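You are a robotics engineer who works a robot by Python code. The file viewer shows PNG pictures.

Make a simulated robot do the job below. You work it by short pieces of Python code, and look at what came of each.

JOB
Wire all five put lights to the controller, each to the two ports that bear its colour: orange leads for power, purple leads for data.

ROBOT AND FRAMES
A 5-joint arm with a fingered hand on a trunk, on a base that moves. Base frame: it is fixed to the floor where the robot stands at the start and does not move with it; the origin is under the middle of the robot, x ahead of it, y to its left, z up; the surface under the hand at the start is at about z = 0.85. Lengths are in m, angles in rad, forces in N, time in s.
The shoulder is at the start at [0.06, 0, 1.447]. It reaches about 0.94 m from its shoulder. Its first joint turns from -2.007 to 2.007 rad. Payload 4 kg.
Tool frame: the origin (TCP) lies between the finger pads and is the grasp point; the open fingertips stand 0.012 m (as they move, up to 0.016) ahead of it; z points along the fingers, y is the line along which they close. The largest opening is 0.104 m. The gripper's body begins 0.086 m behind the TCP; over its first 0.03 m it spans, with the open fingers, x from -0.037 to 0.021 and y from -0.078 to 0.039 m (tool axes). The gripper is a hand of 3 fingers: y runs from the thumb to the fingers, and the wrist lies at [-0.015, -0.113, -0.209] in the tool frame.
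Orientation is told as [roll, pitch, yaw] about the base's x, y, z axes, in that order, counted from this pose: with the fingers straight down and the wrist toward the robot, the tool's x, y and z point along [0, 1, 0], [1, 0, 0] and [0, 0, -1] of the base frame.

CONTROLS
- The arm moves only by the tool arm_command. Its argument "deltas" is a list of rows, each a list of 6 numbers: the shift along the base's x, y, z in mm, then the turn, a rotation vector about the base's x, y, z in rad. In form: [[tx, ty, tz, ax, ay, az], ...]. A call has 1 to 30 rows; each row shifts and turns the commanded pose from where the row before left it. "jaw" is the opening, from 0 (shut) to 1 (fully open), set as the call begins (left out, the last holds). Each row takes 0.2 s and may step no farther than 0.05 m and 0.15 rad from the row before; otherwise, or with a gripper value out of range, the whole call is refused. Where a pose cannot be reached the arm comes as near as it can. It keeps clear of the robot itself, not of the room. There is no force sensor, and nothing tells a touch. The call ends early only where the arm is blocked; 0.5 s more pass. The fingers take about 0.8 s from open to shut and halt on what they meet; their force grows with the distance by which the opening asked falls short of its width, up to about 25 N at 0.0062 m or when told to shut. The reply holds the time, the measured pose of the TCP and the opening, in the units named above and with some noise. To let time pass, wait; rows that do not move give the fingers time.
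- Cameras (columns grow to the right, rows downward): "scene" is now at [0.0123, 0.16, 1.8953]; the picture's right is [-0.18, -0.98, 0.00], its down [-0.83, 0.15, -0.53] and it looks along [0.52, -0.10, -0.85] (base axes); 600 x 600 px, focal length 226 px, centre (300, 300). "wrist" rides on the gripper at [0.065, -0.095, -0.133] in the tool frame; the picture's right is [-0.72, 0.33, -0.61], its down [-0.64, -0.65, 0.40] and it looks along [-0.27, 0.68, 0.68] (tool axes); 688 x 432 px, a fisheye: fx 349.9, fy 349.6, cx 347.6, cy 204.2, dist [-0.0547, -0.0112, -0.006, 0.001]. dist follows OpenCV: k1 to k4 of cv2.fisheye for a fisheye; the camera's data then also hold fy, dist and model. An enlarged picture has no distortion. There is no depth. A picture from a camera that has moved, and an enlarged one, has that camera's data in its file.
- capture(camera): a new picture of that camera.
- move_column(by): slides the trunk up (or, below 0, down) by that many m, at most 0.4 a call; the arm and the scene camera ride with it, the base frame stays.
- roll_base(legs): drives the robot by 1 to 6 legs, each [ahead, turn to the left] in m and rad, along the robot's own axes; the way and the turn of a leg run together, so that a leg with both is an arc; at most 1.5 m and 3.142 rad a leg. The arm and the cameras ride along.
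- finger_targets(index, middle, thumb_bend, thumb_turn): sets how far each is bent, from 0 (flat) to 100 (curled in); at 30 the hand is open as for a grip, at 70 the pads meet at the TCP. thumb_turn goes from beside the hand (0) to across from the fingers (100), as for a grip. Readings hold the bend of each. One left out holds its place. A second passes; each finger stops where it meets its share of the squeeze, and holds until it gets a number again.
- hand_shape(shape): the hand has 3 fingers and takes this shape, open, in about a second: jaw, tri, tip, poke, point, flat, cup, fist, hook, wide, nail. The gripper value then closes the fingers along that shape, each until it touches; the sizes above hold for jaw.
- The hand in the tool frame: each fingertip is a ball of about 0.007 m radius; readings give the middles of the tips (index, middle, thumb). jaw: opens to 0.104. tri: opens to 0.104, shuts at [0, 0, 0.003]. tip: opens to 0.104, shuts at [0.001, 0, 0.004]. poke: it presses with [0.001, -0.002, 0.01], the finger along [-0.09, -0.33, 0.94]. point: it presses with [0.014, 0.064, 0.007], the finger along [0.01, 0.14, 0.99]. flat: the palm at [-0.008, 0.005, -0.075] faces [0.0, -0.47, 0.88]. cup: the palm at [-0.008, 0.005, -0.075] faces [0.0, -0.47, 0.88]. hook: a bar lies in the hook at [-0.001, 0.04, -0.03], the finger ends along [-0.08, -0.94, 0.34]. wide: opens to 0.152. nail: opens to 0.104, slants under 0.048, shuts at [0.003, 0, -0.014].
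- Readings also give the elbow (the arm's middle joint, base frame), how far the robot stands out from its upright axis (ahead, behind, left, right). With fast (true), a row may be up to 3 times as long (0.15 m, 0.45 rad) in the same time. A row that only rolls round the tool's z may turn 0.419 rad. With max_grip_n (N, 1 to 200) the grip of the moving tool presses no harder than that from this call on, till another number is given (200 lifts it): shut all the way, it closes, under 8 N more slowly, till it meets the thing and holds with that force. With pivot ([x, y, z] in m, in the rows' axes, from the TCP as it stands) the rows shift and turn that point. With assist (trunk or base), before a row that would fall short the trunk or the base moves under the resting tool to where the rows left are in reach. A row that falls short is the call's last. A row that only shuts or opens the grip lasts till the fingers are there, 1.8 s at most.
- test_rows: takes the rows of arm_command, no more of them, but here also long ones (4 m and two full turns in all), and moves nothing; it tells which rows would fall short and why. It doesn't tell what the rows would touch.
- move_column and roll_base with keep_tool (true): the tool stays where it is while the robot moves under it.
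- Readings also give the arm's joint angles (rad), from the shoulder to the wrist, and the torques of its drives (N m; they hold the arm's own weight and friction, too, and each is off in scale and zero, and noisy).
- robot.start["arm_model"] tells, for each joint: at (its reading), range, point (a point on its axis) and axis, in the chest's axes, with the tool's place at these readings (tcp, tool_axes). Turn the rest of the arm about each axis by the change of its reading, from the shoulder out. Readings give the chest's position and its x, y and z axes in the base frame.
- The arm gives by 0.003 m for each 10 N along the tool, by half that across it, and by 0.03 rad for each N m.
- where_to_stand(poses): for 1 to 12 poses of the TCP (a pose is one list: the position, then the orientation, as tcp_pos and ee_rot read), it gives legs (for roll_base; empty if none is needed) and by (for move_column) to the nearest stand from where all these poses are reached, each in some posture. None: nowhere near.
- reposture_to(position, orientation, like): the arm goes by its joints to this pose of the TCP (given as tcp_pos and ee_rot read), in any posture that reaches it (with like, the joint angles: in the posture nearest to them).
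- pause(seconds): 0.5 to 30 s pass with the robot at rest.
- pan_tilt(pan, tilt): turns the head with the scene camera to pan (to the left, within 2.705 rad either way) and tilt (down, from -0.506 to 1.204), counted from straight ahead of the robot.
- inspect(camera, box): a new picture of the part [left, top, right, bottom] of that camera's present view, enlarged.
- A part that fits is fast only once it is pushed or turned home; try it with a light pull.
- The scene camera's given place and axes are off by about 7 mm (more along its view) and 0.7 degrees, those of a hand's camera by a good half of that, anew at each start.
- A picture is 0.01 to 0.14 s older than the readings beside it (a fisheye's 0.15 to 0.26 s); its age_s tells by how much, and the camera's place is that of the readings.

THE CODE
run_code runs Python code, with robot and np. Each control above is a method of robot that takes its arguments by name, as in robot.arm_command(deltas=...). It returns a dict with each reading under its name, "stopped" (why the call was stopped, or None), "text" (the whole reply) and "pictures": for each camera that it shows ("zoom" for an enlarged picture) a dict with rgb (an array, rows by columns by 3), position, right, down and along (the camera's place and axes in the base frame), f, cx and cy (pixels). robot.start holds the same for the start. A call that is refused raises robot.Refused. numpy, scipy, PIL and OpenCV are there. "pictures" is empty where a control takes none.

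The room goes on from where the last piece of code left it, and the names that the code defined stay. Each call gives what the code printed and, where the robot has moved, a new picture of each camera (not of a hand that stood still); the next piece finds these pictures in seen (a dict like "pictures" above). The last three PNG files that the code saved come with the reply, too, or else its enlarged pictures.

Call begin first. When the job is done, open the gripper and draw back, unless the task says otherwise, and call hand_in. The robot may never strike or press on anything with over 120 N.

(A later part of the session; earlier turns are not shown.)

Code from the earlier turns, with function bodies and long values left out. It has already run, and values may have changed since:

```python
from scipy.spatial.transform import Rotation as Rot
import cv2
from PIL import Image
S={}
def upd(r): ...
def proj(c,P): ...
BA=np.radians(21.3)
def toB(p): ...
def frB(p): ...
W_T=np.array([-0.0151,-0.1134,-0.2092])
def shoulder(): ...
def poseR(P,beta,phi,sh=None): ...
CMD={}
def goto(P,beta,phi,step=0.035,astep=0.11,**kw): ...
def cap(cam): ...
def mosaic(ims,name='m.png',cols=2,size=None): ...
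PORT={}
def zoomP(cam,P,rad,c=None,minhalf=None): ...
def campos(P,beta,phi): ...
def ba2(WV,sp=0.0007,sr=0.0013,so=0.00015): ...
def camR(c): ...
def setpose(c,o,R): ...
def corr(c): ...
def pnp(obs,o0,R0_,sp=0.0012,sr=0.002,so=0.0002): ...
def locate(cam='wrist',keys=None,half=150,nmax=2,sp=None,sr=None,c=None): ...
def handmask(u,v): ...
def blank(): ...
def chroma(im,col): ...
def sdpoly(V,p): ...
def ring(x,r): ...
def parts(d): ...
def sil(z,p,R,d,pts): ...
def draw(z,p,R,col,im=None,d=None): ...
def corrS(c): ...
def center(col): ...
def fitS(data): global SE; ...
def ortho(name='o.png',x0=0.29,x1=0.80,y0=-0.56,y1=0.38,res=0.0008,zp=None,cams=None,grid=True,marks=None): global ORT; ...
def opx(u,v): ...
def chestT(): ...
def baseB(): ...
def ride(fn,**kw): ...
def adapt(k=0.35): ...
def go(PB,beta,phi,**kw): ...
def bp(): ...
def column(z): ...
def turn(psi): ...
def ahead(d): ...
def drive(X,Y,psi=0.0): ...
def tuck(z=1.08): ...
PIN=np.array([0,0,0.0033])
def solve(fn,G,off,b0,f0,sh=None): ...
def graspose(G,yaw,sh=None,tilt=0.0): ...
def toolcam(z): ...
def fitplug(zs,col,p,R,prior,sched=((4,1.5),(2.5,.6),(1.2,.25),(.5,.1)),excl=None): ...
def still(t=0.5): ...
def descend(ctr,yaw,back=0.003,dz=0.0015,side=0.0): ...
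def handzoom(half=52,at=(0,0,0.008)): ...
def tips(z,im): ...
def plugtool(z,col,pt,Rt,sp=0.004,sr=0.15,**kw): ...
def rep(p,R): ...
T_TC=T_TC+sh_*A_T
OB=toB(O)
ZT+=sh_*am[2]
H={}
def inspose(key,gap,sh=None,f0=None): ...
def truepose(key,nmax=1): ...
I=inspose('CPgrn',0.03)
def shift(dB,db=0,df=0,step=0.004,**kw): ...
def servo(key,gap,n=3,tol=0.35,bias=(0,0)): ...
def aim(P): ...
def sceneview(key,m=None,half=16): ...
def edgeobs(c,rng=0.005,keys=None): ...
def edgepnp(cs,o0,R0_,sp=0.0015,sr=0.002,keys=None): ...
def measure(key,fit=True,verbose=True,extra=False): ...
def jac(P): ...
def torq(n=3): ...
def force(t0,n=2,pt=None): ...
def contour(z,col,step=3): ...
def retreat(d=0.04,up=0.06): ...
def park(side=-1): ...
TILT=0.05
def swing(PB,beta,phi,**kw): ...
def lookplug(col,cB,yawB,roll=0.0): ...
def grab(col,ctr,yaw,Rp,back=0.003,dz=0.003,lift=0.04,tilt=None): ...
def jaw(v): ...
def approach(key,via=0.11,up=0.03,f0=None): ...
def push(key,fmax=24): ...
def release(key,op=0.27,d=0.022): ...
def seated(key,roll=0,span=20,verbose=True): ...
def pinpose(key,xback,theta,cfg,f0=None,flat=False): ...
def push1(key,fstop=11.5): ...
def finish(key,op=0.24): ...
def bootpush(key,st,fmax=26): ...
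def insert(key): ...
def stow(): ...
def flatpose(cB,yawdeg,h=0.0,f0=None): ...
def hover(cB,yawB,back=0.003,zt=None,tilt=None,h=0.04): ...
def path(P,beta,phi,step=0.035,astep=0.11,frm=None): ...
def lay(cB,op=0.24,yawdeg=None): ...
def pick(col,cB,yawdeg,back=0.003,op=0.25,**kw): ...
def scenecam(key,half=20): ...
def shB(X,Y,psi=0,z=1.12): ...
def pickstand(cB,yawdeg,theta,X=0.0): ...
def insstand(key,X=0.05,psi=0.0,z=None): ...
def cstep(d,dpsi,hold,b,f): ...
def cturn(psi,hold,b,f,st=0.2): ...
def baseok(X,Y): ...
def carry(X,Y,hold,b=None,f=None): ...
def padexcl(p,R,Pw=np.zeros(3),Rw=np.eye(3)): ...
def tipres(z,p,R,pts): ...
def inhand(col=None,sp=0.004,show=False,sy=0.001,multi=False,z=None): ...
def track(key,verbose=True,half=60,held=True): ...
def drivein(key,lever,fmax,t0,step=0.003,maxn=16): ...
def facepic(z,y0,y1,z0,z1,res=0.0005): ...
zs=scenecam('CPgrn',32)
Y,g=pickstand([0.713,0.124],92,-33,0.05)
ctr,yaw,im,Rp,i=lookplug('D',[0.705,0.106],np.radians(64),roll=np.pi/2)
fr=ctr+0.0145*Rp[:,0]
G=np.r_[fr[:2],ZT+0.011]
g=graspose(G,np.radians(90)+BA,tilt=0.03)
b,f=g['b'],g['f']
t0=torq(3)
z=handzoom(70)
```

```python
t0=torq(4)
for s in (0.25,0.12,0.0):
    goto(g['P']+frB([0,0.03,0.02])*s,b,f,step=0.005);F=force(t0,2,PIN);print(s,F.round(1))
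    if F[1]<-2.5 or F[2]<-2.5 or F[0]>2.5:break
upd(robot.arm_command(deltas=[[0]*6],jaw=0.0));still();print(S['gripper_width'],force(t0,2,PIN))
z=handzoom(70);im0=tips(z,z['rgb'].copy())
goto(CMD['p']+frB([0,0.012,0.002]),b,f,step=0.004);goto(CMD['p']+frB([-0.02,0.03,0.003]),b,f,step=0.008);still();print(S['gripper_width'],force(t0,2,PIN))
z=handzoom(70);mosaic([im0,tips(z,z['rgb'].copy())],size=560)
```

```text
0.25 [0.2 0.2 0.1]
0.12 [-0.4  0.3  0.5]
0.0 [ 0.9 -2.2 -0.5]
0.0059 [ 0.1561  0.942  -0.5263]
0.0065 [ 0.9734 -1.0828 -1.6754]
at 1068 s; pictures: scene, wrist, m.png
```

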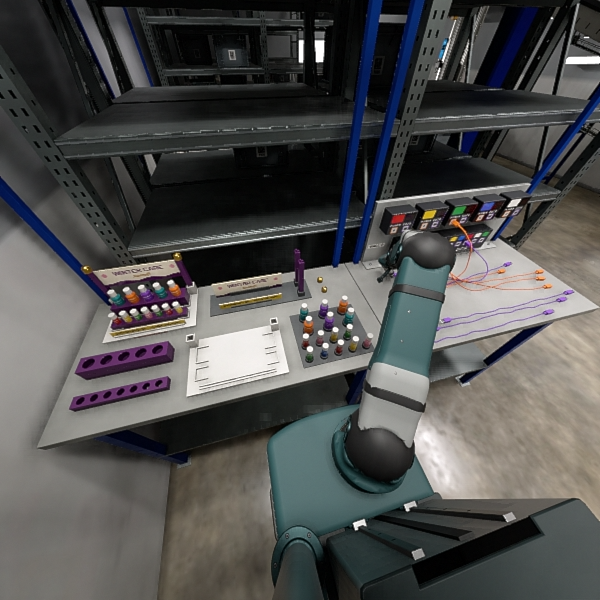

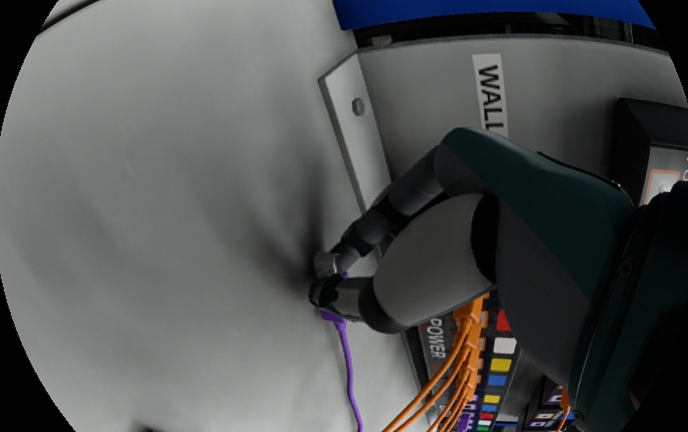

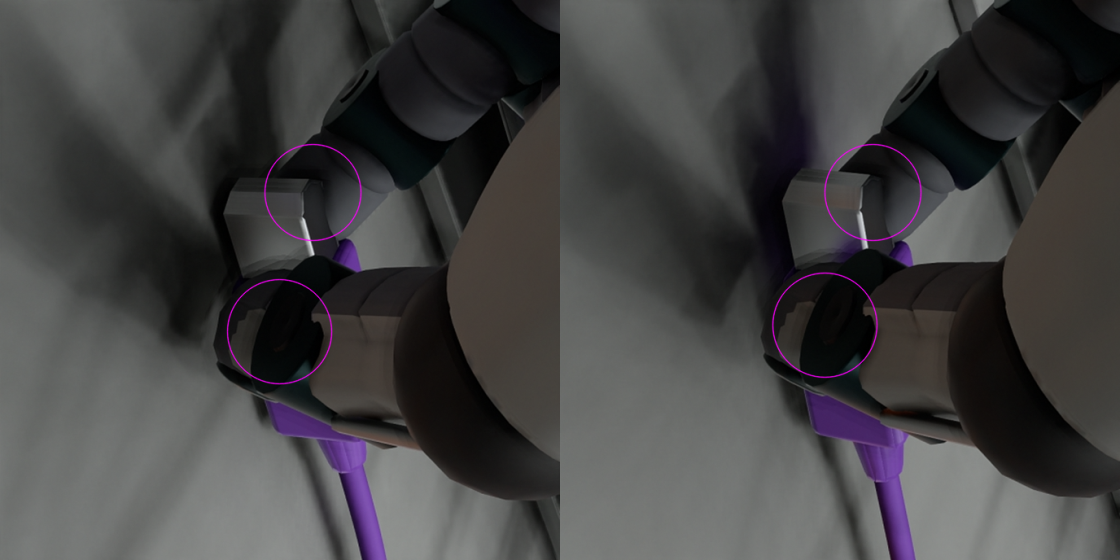

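```python
for P in ([0.675,0.17],[0.655,0.19],[0.635,0.205]):
    goto(frB([*P,toB(CMD['p'])[2]]),b,f,step=0.008);print(force(t0,2,PIN).round(1))
goto(CMD['p']-[0,0,0.004],b,f);jaw(0.28);still();goto(CMD['p']+[0,0,0.045],b,f,step=0.008);goto(CMD['p']+frB([-0.03,0.0,0]),b,f);still()
c=corr(cap('wrist'));z=zoomP('wrist',frB([0.632,0.19,ZT+0.007]),0.04,c);Image.fromarray(z['rgb']).save('v.png')
```

```text
[ 2.1 -1.7 -3.5]
[ 3.1 -2.5 -5.4]
[ 4.8 -3.5 -7.5]
at 1079 s; pictures: scene, wrist, v.png
```

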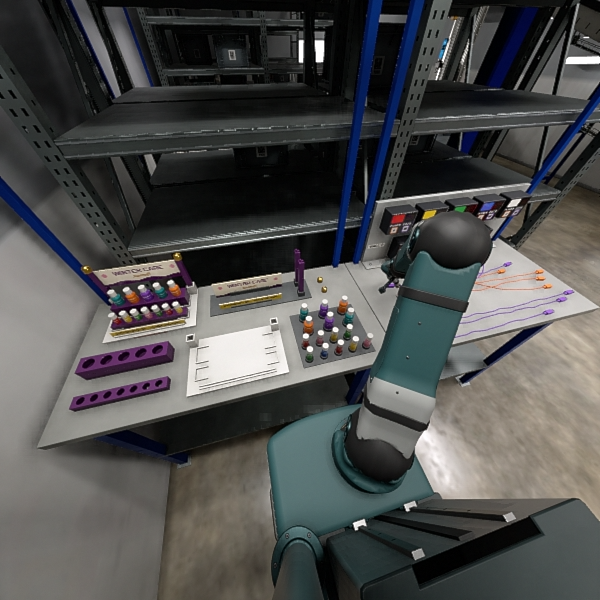

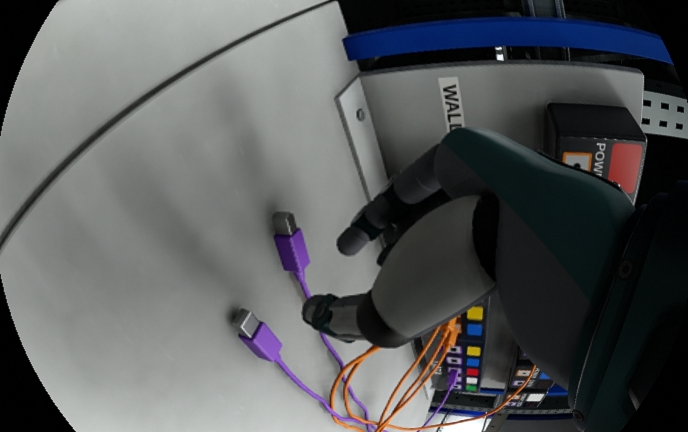

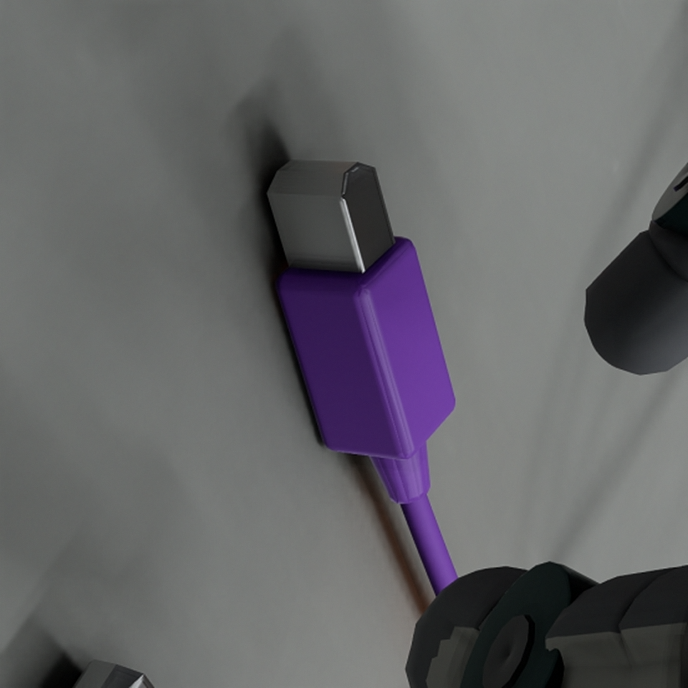

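```python
def tipover(ctr,yaw,finger=2):
    jaw(0.45);still();ft=np.array(S['fingertips'][finger]);sg=1 if finger==2 else -1;r=0.0088 if finger==2 else 0.0073
    g=graspose(ctr,yaw,tilt=-0.03*sg);b,f=g['b'],g['f'];R=g['R'];y=R[:,1]*[1,1,0];y=sg*y/np.linalg.norm(y)
    base=np.r_[ctr[:2],ctr[2]-0.0075]-0.002*np.array([np.cos(yaw),np.sin(yaw),0])
    def at(s,h,step=0.003):
        P=base+y*s+[0,0,h]
        for _ in range(2):Pt=P-poseR(P-R@ft,b,f)[0]@ft
        return goto(Pt,b,f,step=step)
    at(-0.011-r,0.05,0.02);at(-0.011-r,0.012,0.008);at(-0.007-r,0.012);at(-0.0005-r,0.0165,0.002);at(0.0065-r,0.019,0.002);at(0.011-r,0.0215,0.002);at(0.008-r,0.05,0.008)
ctr,yaw,im,Rp,i=lookplug('D',[0.635,0.189],np.radians(82),roll=np.pi/2)
tipover(ctr,yaw);jaw(0.28)
def glance(cB,yawdeg,rad=0.04):
    hover(cB,np.radians(yawdeg));still();c=corr(cap('wrist'));return zoomP('wrist',frB([*cB,ZT+0.007]),rad,c)['rgb']
Image.fromarray(glance([0.648,0.187],82)).save('v.png')
```

```text
plug [0.6308 0.1879 0.8577] yaw 75.7 tilt [-0.1 57.3] 213 0.037
grasp theta -21.3 cfg 1 q [ 0.6101  0.772   0.      1.5646  0.      0.1185 -0.6079] cam z 0.969
at 1091 s; pictures: scene, wrist, v.png
```

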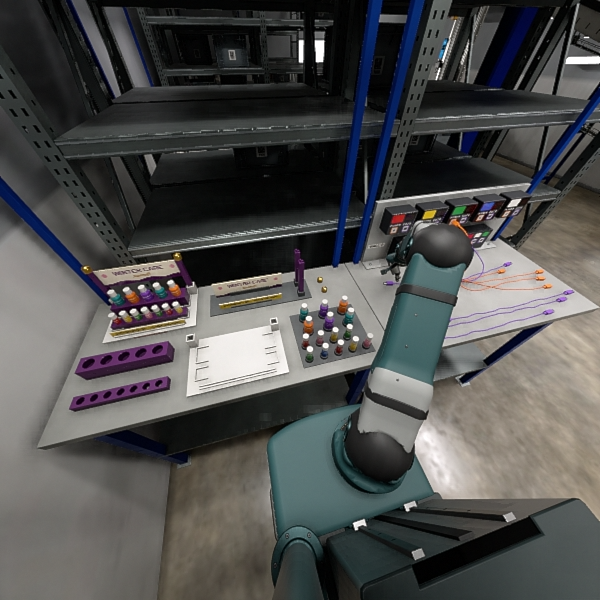

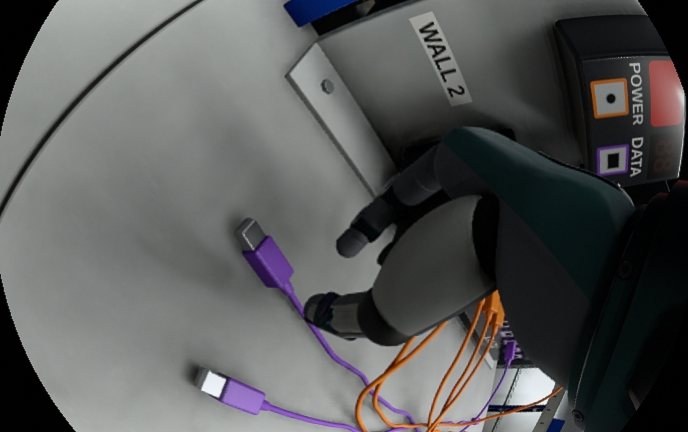

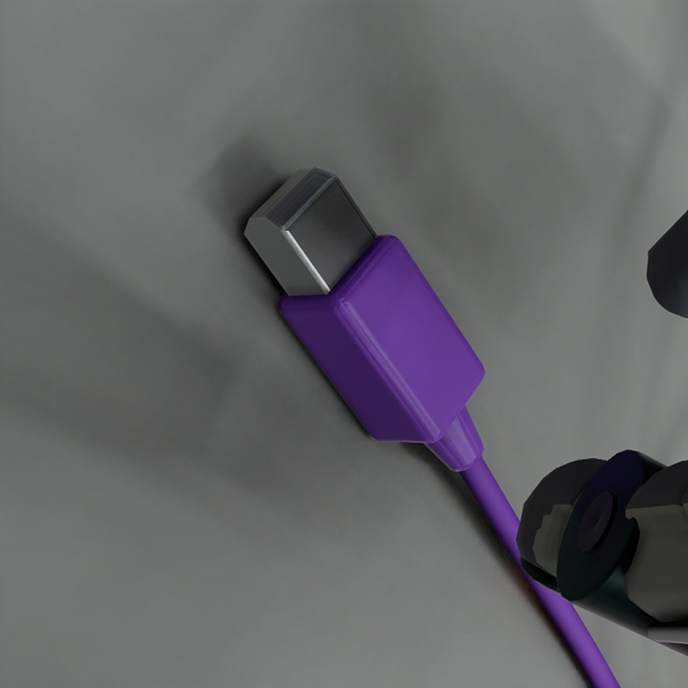

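```python
p=toB(CMD['p']);go([0.6,p[1],1.0],*bp());stow()
Y,g=pickstand([0.628,-0.413],-84,49,0.05);drive(0.05,Y,0.0);park(1);ortho()
```

```text
stand 0.05 0.07 theta 49.6 cfg -1 q [ 0.7085  0.8295  0.      1.6534  0.     -0.3333 -1.1399] camz 0.903
base [0.0502 0.0742 0.0091] [0.0181, 0.0873, 0.378] [0.0201, 0.0873, 1.071]
at 1116 s; pictures: scene, wrist, o.png
```

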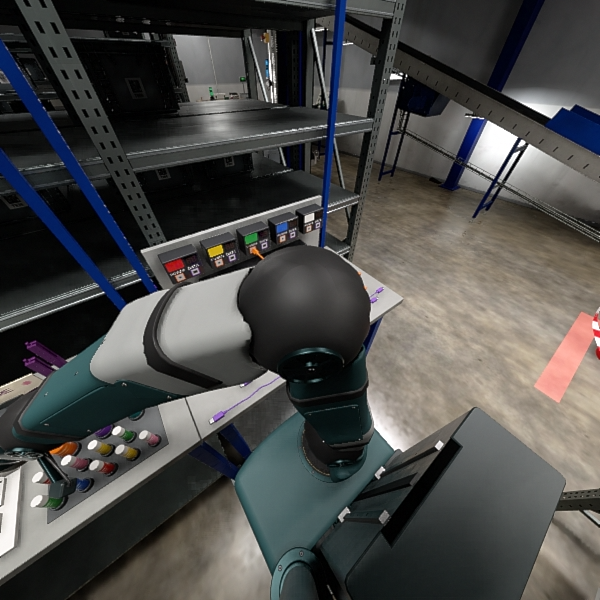

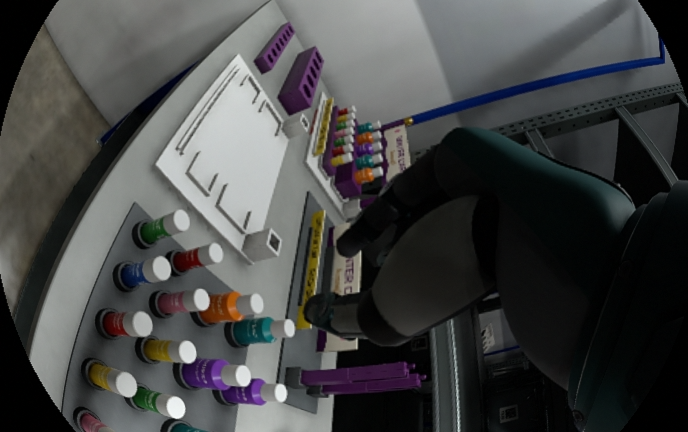

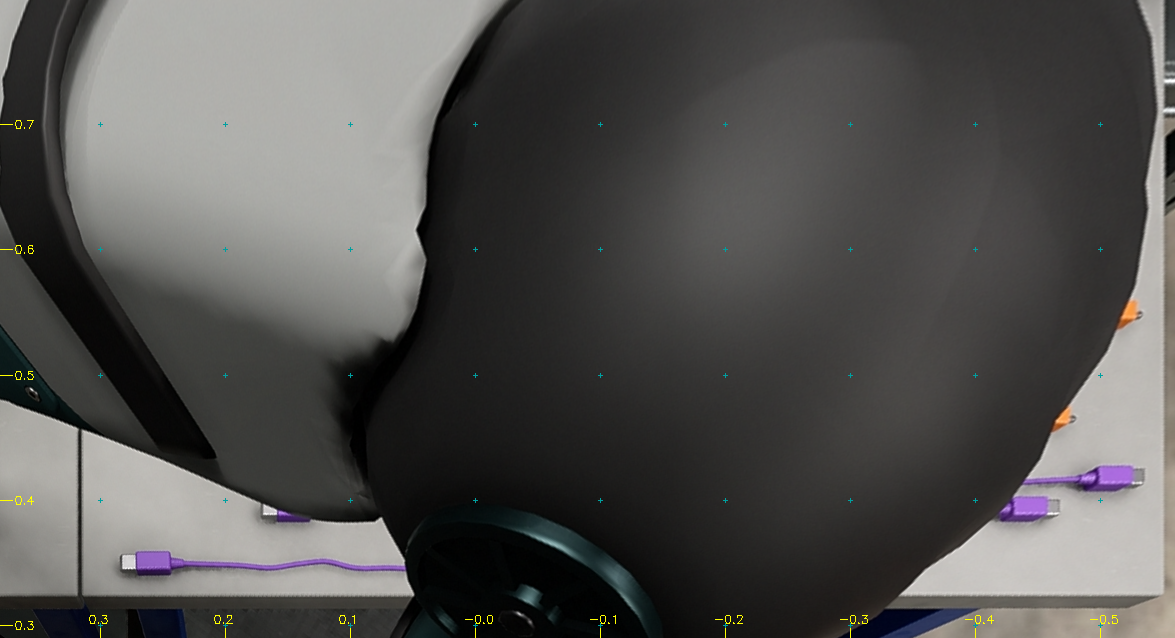

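```python
def park():
    b,f=bp();p=toB(CMD['p']);sh=toB(shoulder());z=max(p[2],1.07)
    go([min(p[0],0.6),p[1],z],b,f)
    a=baseB()[2]-1.5;swing([sh[0]+0.6*np.cos(a),sh[1]+0.6*np.sin(a),z],0.55,float(np.clip(f,-0.5,0.5)));aim(frB([0.55,-0.12,0.87]));still()
park();ortho()
```

```text
at 1127 s; pictures: scene, wrist, o.png
```

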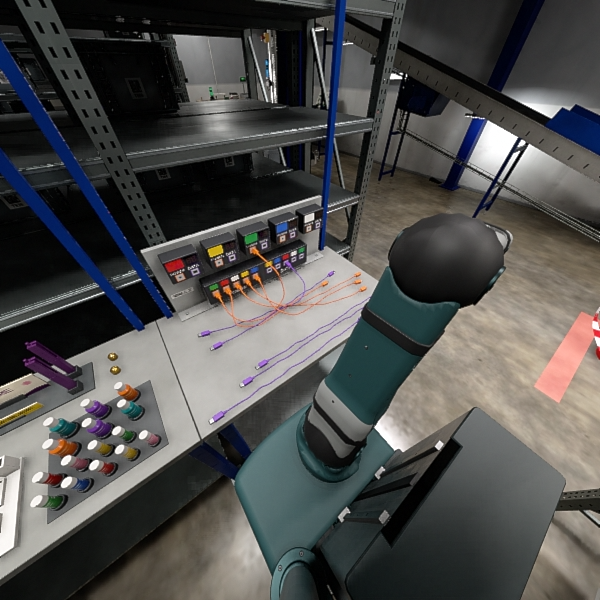

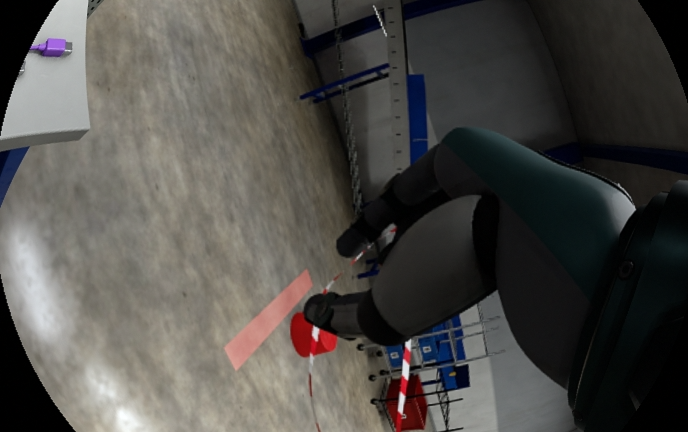

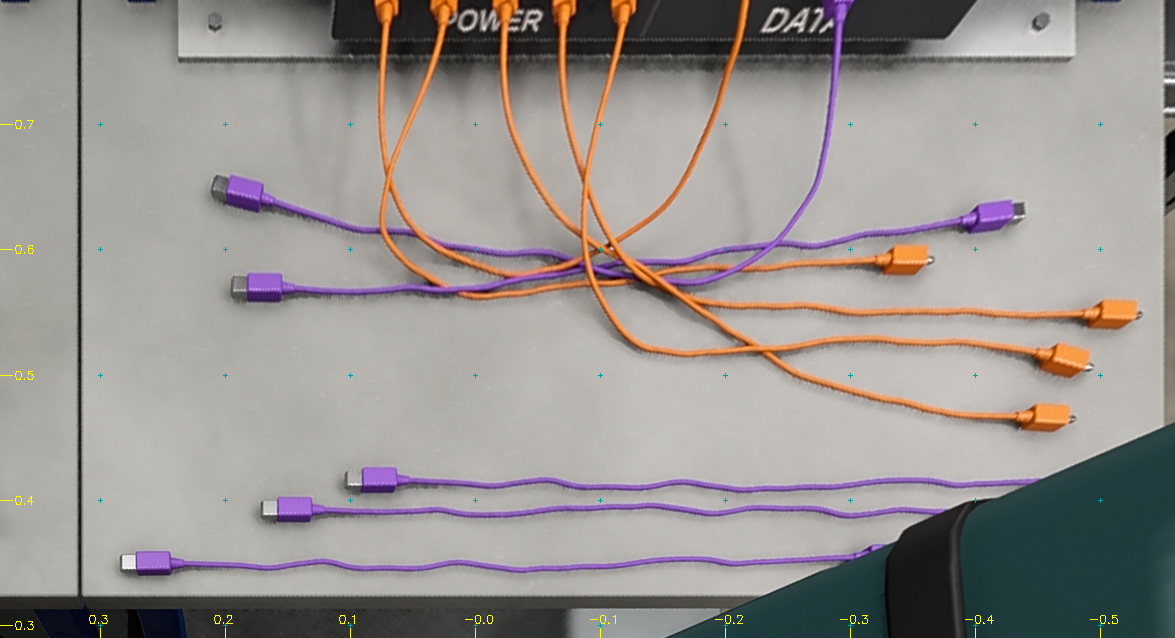

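```python
def pick(col,cB,yawdeg,back=0.003,op=0.25,**kw):
    jaw(op);g=hover(cB,np.radians(yawdeg),back)
    ctr,yaw,im,Rp,i=lookplug(col,cB,np.radians(yawdeg));H['look']=im;H['nref']=0
    assert i['n']>140,'poor fit'
    grab(col,ctr,yaw,Rp,back,**kw)
    assert 0.004<S['gripper_width']<0.0165 and H['n']>65,'poor grip'
def beststand(key):
    for X in (0.05,0.075,0.10,0.125,0.15):
        Y,q=insstand(key,X)
        if not baseok(X,Y):break
        last=(X,Y,q)
        if q is not None and q[3]>0.85:break
    return last
pick('D',[0.627,-0.414],-84,back=0.003,op=0.23)
mosaic([H['look'],H['im']],size=450);X,Y,q=beststand('CDblu');print(X,Y,q)
```

```text
grasp theta 50.4 cfg -1 q [ 0.7232  0.8396  0.      1.6447  0.     -0.3449 -1.1514] cam z 0.901
plug [ 0.6263 -0.4083  0.8577] yaw -82.4 tilt [-0.3  0.3] 203 0.051
down to -0.0005 F [-1.7  1.6  1.8]
expected [-8.0377 -0.2716 18.4976]
[-6.6619 -2.372  18.5603] n 132 0.056 width 0.0081
held: theta 54.7 skew -5.5 roll -6.6 pinch in plug frame [-17.2488   0.1808   1.281 ]
insert stand 0.05 -0.78 q [-0.7855  1.1525  0.      0.7974  0.      0.1897 -1.2687] cam [ 0.5944 -0.3022  0.9673]
insert stand 0.075 -0.754 q [-0.7851  1.0043  0.      1.0854  0.      0.0502 -1.2691] cam [ 0.5944 -0.3022  0.9673]
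0.075 -0.7542497614933685 [-0.7851  1.0043  0.      1.0854  0.      0.0502 -1.2691]
at 1144 s; pictures: scene, wrist, m.png
```

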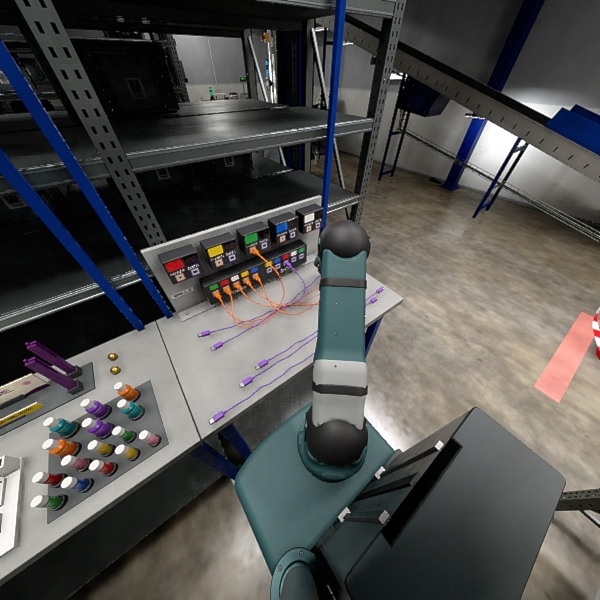

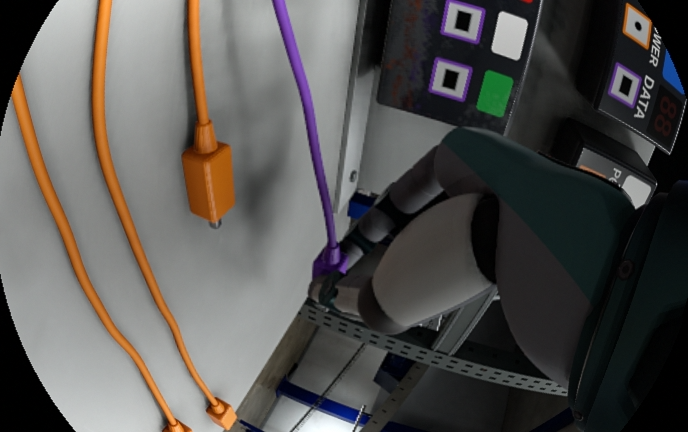

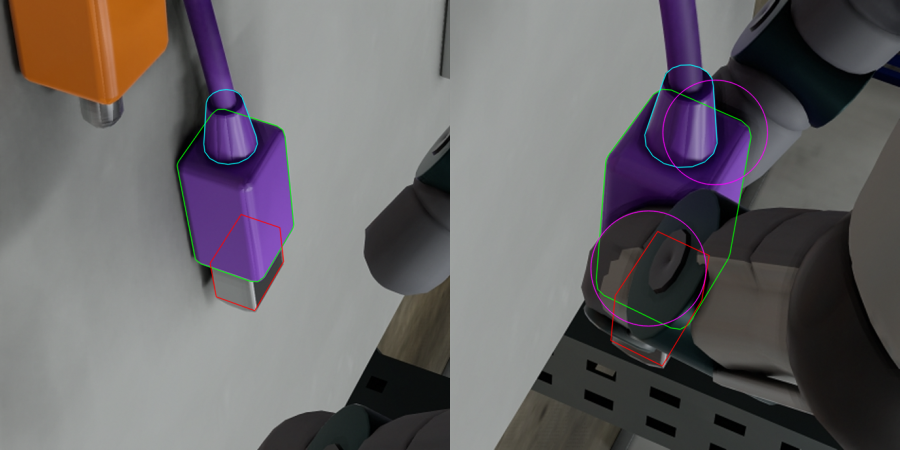

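```python
go([0.58,-0.36,0.97],*bp(),step=0.02)
carry(0.08,-0.745,[0.53,-0.26,1.0],0.6,-1.15)
inhand(show=True,multi=True);I=inspose('CDblu',0.0);print(I['roll'],I['e'],I['q']);aim(PORT['CDblu']);Image.fromarray(H['im']).save('v.png')
```

```text
Traceback (most recent call last):
  File "code79", line 2, in <module>
    carry(0.08,-0.745,[0.53,-0.26,1.0],0.6,-1.15)
    ~~~~~^^^^^^^^^^^^^^^^^^^^^^^^^^^^^^^^^^^^^^^^
  File "code63", line 4, in carry
    assert baseok(X,Y)
           ~~~~~~^^^^^
AssertionError
at 1146 s; pictures: scene, wrist
```

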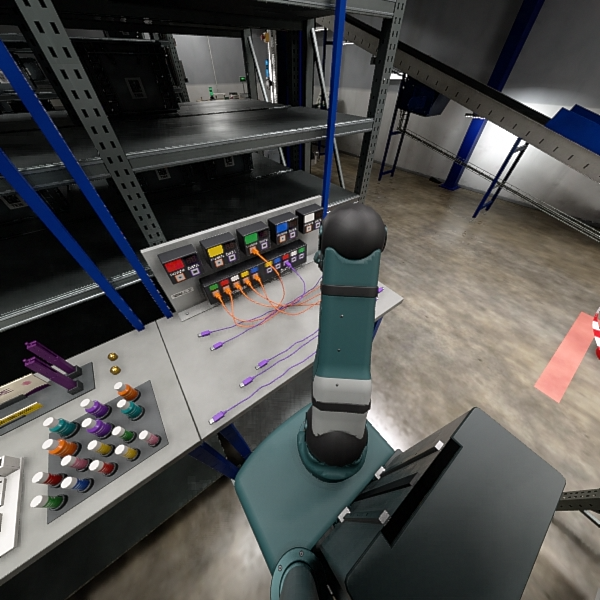

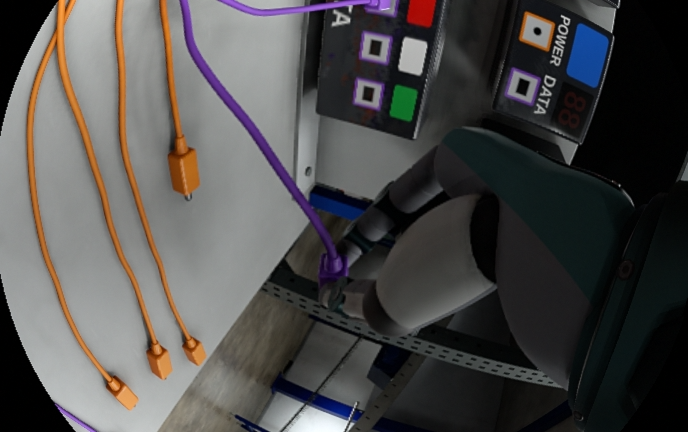

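```python
still();inhand(show=True,multi=True);print(S['fingertips']);Image.fromarray(H['im']).save('v.png');X,Y,q=beststand('CDblu')
```

```text
BAD in-hand fit {'n': 49, 'med': 0.073, 'sd': array([ 0.5535,  0.8232,  1.021 , 32.6129, 12.4675, 27.6354]), 'cost': np.float64(4.308112337237131)}
[-9.6811 -0.5472 19.4815] n 49 0.073 width 0.0082
held: theta 51.2 skew -1.1 roll -0.6 pinch in plug frame [-18.1865   0.2761   3.2011]
[[0.0021, 0.0115, 0.0042], [-0.0092, -0.0022, -0.0574], [-0.0037, -0.0114, 0.0024]]
insert stand 0.05 -0.78 q [-0.7855  1.1525  0.      0.7974  0.      0.1897 -1.2687] cam [ 0.5944 -0.3022  0.9673]
insert stand 0.075 -0.754 q [-0.7851  1.0043  0.      1.0854  0.      0.0502 -1.2691] cam [ 0.5944 -0.3022  0.9673]
at 1146 s; pictures: scene, wrist, v.png
```

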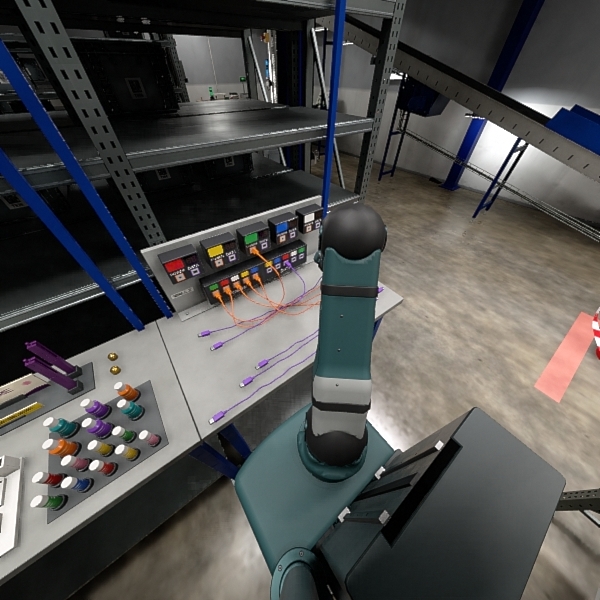

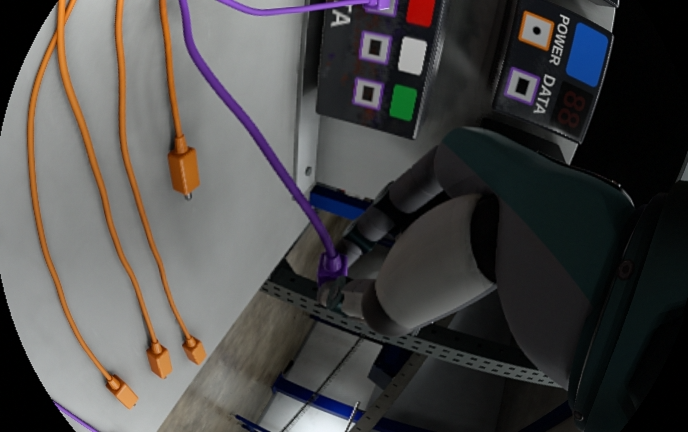

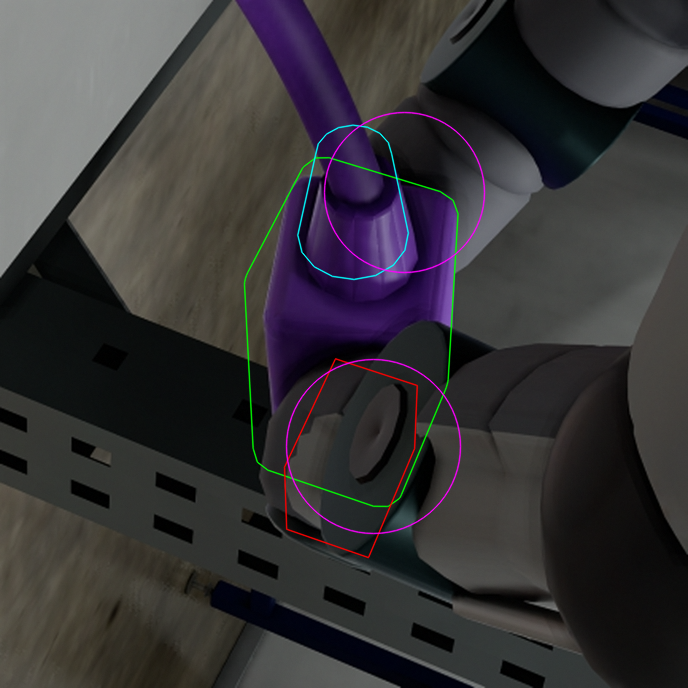

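```python
def widefit(z,n=30,sr=0.25):
    rng=np.random.default_rng(1);best=None;pt,Rt=H['pt'],H['Rt']
    def pr(p,R):
        c=p+R[:,0]*((PIN-p)@R[:,0]);return np.r_[(c-PIN)/0.003,((PIN-p)@R[:,0]+0.017)/0.004,Rot.from_matrix(R@Rt.T).as_rotvec()/0.5]
    for k in range(n):
        dR=Rot.from_rotvec(rng.normal(0,sr,3)).as_matrix()
        p,R,i=fitplug([z],H['col'],PIN+dR@(pt-PIN),dR@Rt,pr,sched=((3,.8),(1.5,.4),(.5,.1)))
        if best is None or i['n']>best[2]['n']:best=(p,R,i)
    return best
z=H['z'];p,R,i=widefit(z);print(i['n'],i['med']);rep(p,R);Image.fromarray(draw(z,p,R,'D')).save('v.png')
```

```text
153 0.056
held: theta 51.8 skew 3.7 roll 12.5 pinch in plug frame [-15.6202   1.9595   1.9604]
at 1146 s; pictures: v.png
```

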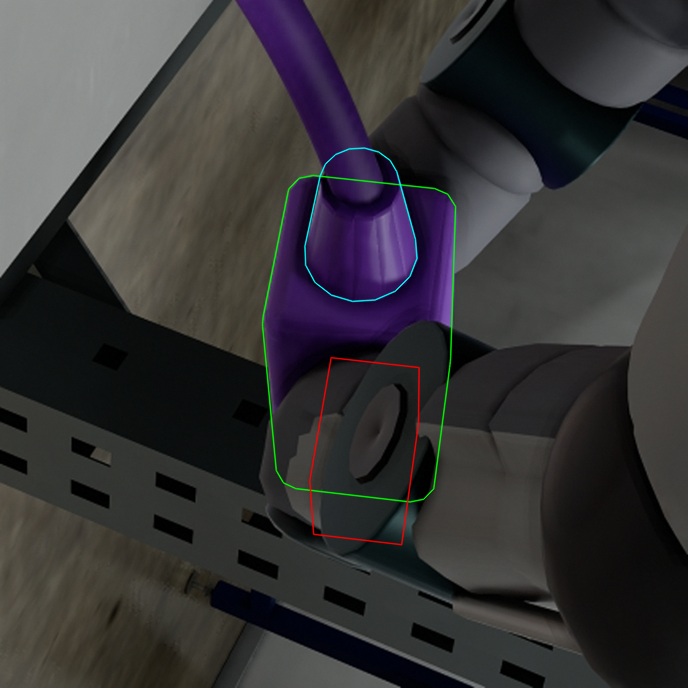

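```python
H['pt'],H['Rt']=p,R
for gN in (16,11):
    upd(robot.arm_command(deltas=[[0]*6]*2,jaw=0.0,max_grip_n=gN));still(1.5);print(gN,S['gripper_width'],S['fingertips'])
    z=handzoom();p,R,i=widefit(z,8,0.12);print(i['n'],i['med']);rep(p,R);H['pt'],H['Rt']=p,R
Image.fromarray(tips(z,draw(z,p,R,'D'))).save('v.png')
```

```text
16 0.0091 [[0.0019, 0.0102, 0.0036], [-0.0101, -0.0031, -0.0593], [0.0022, -0.0125, 0.0029]]
166 0.03
held: theta 54.6 skew -2.9 roll -0.8 pinch in plug frame [-17.5132   0.4259   2.1158]
11 0.0096 [[0.0009, 0.0115, 0.0048], [-0.0101, -0.0031, -0.0593], [0.0013, -0.0126, 0.003]]
175 0.029
held: theta 53.3 skew -4.6 roll -3.8 pinch in plug frame [-16.8729   1.4492   1.5908]
at 1151 s; pictures: scene, wrist, v.png
```

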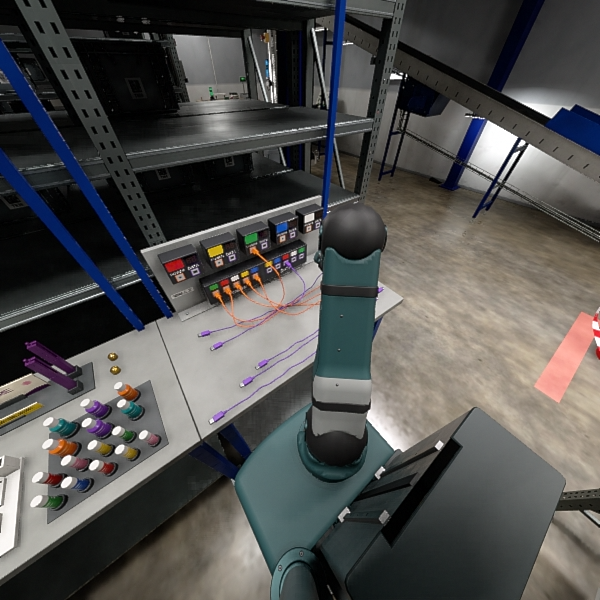

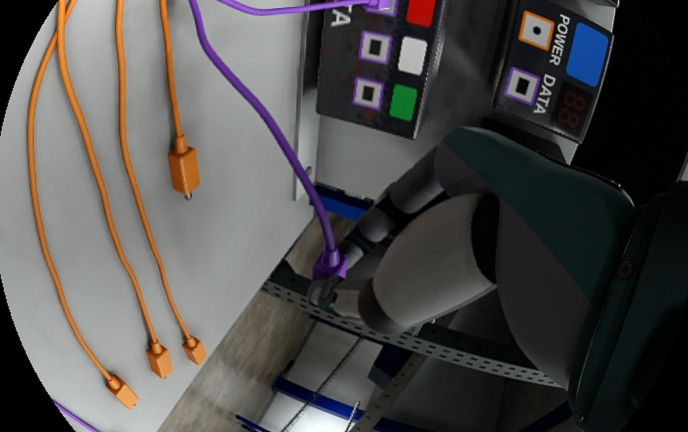

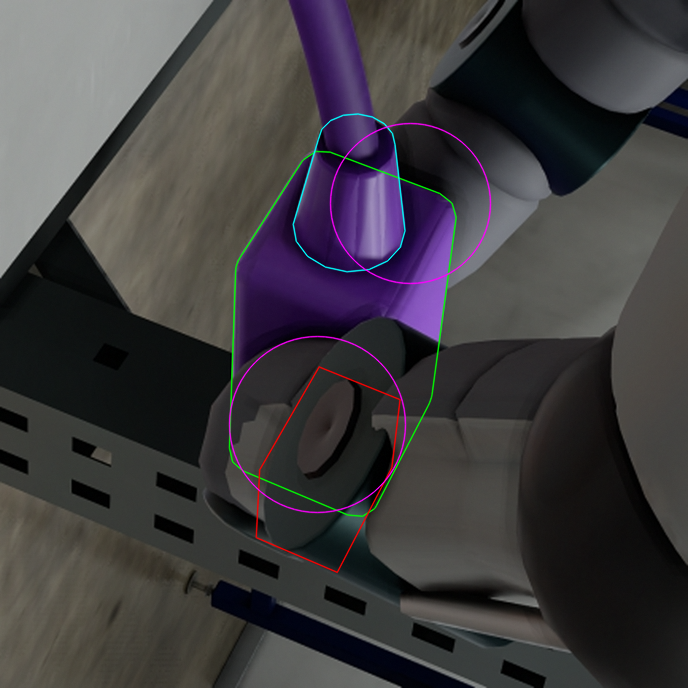

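```python
upd(robot.arm_command(deltas=[[0]*6]*2,jaw=0.0,max_grip_n=14));still(1.0);H['nref']=0;inhand(show=True)
X,Y,q=beststand('CDblu')
carry(X,Y,[0.53,-0.26,1.0],0.6,-1.15)
inhand(show=True);I=inspose('CDblu',0.0);print(I['roll'],I['e'],I['q']);aim(PORT['CDblu']);Image.fromarray(H['im']).save('v.png')
```

```text
[-8.4501 -1.7604 18.6665] n 149 0.031 width 0.0095
held: theta 53.0 skew -1.3 roll -0.7 pinch in plug frame [-17.3299   0.7922   1.8978]
insert stand 0.05 -0.758 q [-0.7646  1.0697  0.      0.9834  0.      0.0329 -1.164 ] cam [ 0.5867 -0.2947  0.9597]
resync [-3.1945  3.9824 -1.135 ]
base [ 0.0498 -0.7601 -0.0022]
[-10.0573  -2.6726  17.8933] n 126 0.062 width 0.0104
held: theta 48.5 skew -1.8 roll -0.4 pinch in plug frame [-18.8103  -0.1022   1.6807]
-2.3445963026688132 0.04090063387911609 [-0.7752  1.0802  0.      0.9238  0.      0.1523 -1.1295]
at 1263 s; pictures: scene, wrist, v.png
```

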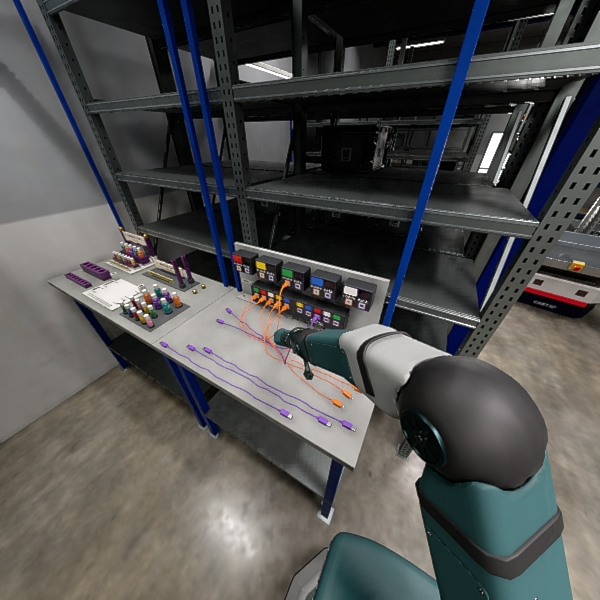

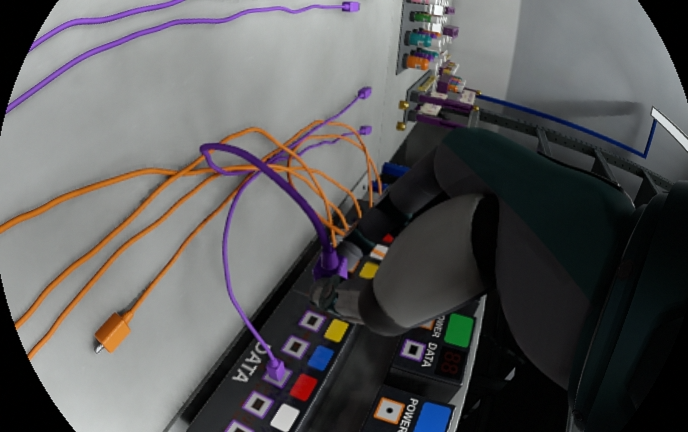

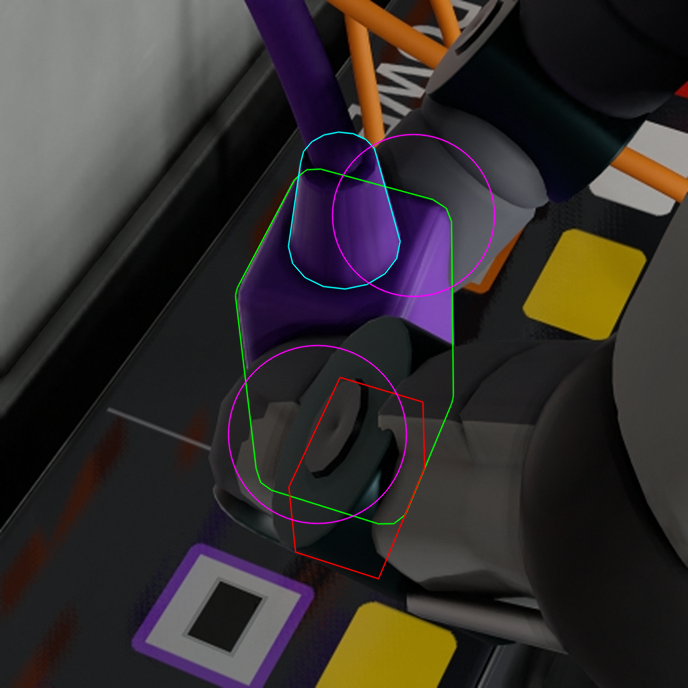

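```python
approach('CDblu',via=0.09,up=0.025)
m=servo('CDblu',0.004,tol=0.7,n=2);rep(H['pt'],H['Rt']);Image.fromarray(H['im']).save('v.png')
shift([0.0015,0,0]);ok=insert('CDblu');print(ok)
```

```text
roll -2.3 e 0.0409 q [-0.7752  1.0802  0.      0.9238  0.      0.1523 -1.1295] cam [ 0.5803 -0.2911  0.9723]
tip [-13.21   0.57   0.05] front [-25.21   0.63  -0.09] rpy [-0.9 -0.7 -0.3] edges 91 0.72 fit 125 off [-1.2  0.9  0.1]
tip [-5.05 -1.14 -1.13] front [-17.02  -0.38  -1.04] rpy [ 1.4  0.4 -3.7] edges 94 0.73 fit 132 off [-1.4  1.  -0. ]
tip [-3.61  0.37  0.1 ] front [-15.6    0.95   0.11] rpy [ 0.7  0.  -2.8] edges 91 0.7 fit 126 off [-1.7  0.7 -0.3]
held: theta 49.7 skew -2.4 roll 0.8 pinch in plug frame [-18.9555   0.4243   1.9384]
1.5 [-0.2  0.1  0. ] | 3.0 [ 0.3 -0.2  0.6] | 4.5 [ 1.3 -0.   0.3] | 6.0 [ 3.   0.1 -0.1] | 
tip [ 2.9  -0.05 -0.08] front [-9.07  0.87 -0.03] rpy [ 1.   0.2 -4.4] edges 92 0.77 fit 125 off [-2.4  0.9 -0.2]
2.5 [0. 0.] F [ 2.6 -0.7  0. ]   x -6.59 rpy [ 0.6 -0.4 -3.6] n 103
2.5 [-1.  0.] F [ 5.1 -1.5  0.2]   x -5.99 rpy [ 0.8  2.4 -2.2] n 103
2.5 [-0.6 -0.6] F [ 8.1 -1.8  0.1]   x -5.3 rpy [ 0.8  2.3 -1.7] n 105
2.5 [-0.5 -0.6] F [10.3 -2.5  0.4]   x -4.28 rpy [ 0.8  1.3 -1.6] n 118
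2.5 [-0.4 -0.4] F [ 8.2 -2.4  0.2]   x -0.54 rpy [0.6 0.4 0.3] n 103
2.5 [ 0. -0.] F [10.9 -2.7 -0.1]   x 0.22 rpy [ 0.5  0.4 -0.1] n 97
2.5 [-0. -0.] F [14.6 -1.4 -0.2]   x -0.13 rpy [0.7 1.  0.2] n 97
pull [-2.6 -3.4  0. ]   x -0.26 rpy [-0.4  0.3  1.9] n 101
CDblu SEAT front [-0.32 -0.16  0.22] rpy [-0.9 -0.5  0.9] n 174 0.042 edges 102
True
at 1300 s; pictures: scene, wrist, v.png, m.png
```

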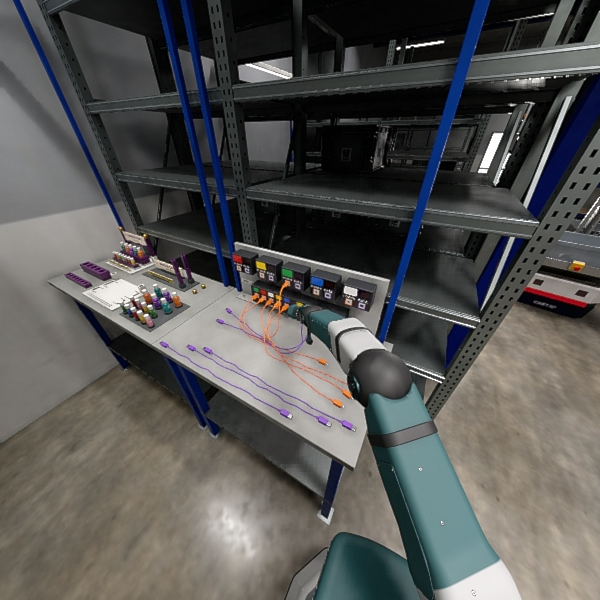

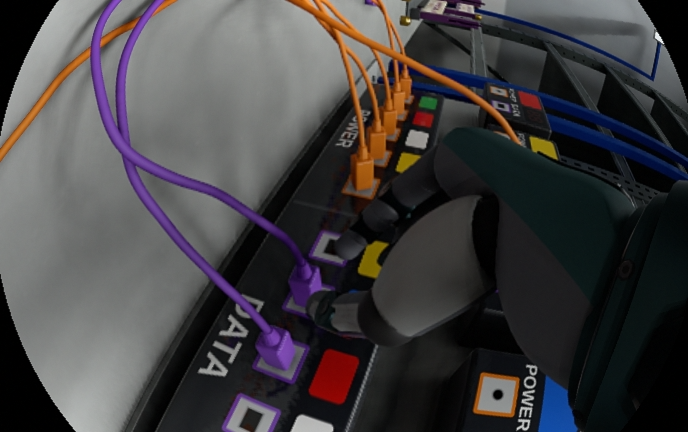

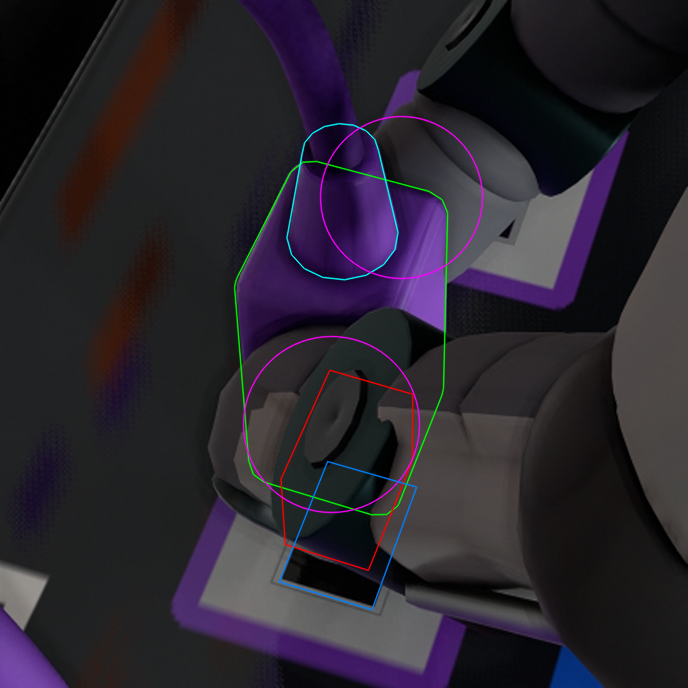

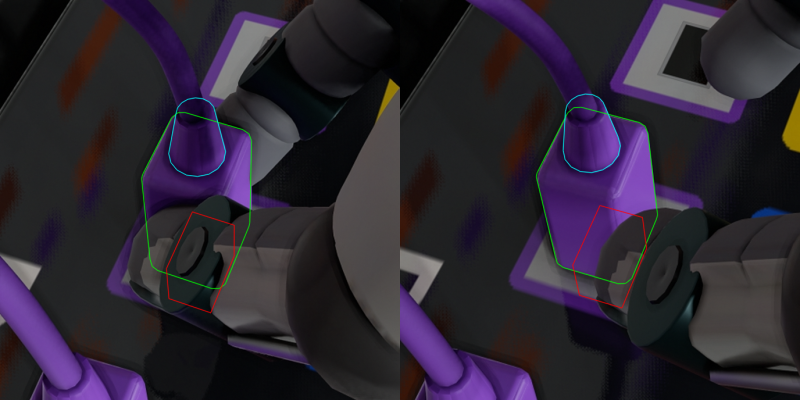

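```python
_bootpush=bootpush
def bootpush(key,st,fmax=26):
    im=_bootpush(key,st,fmax);upd(robot.arm_command(deltas=[[0]*6],max_grip_n=14));return im
retreat(0.035,0.07);stow()
Y,g=pickstand([0.419,-0.509],-90,51,-0.04);drive(-0.04,Y,0.0);park();ortho()
```

```text
stand -0.04 -0.03 theta 51.7 cfg -1 q [ 0.8273  0.6822  0.      2.0035  0.     -0.563  -1.1696] camz 0.898
base [-0.0405 -0.031   0.0001] [-0.028, -0.0419, 0.369] [-0.0266, -0.0435, 1.0707]
at 1331 s; pictures: scene, wrist, o.png
```

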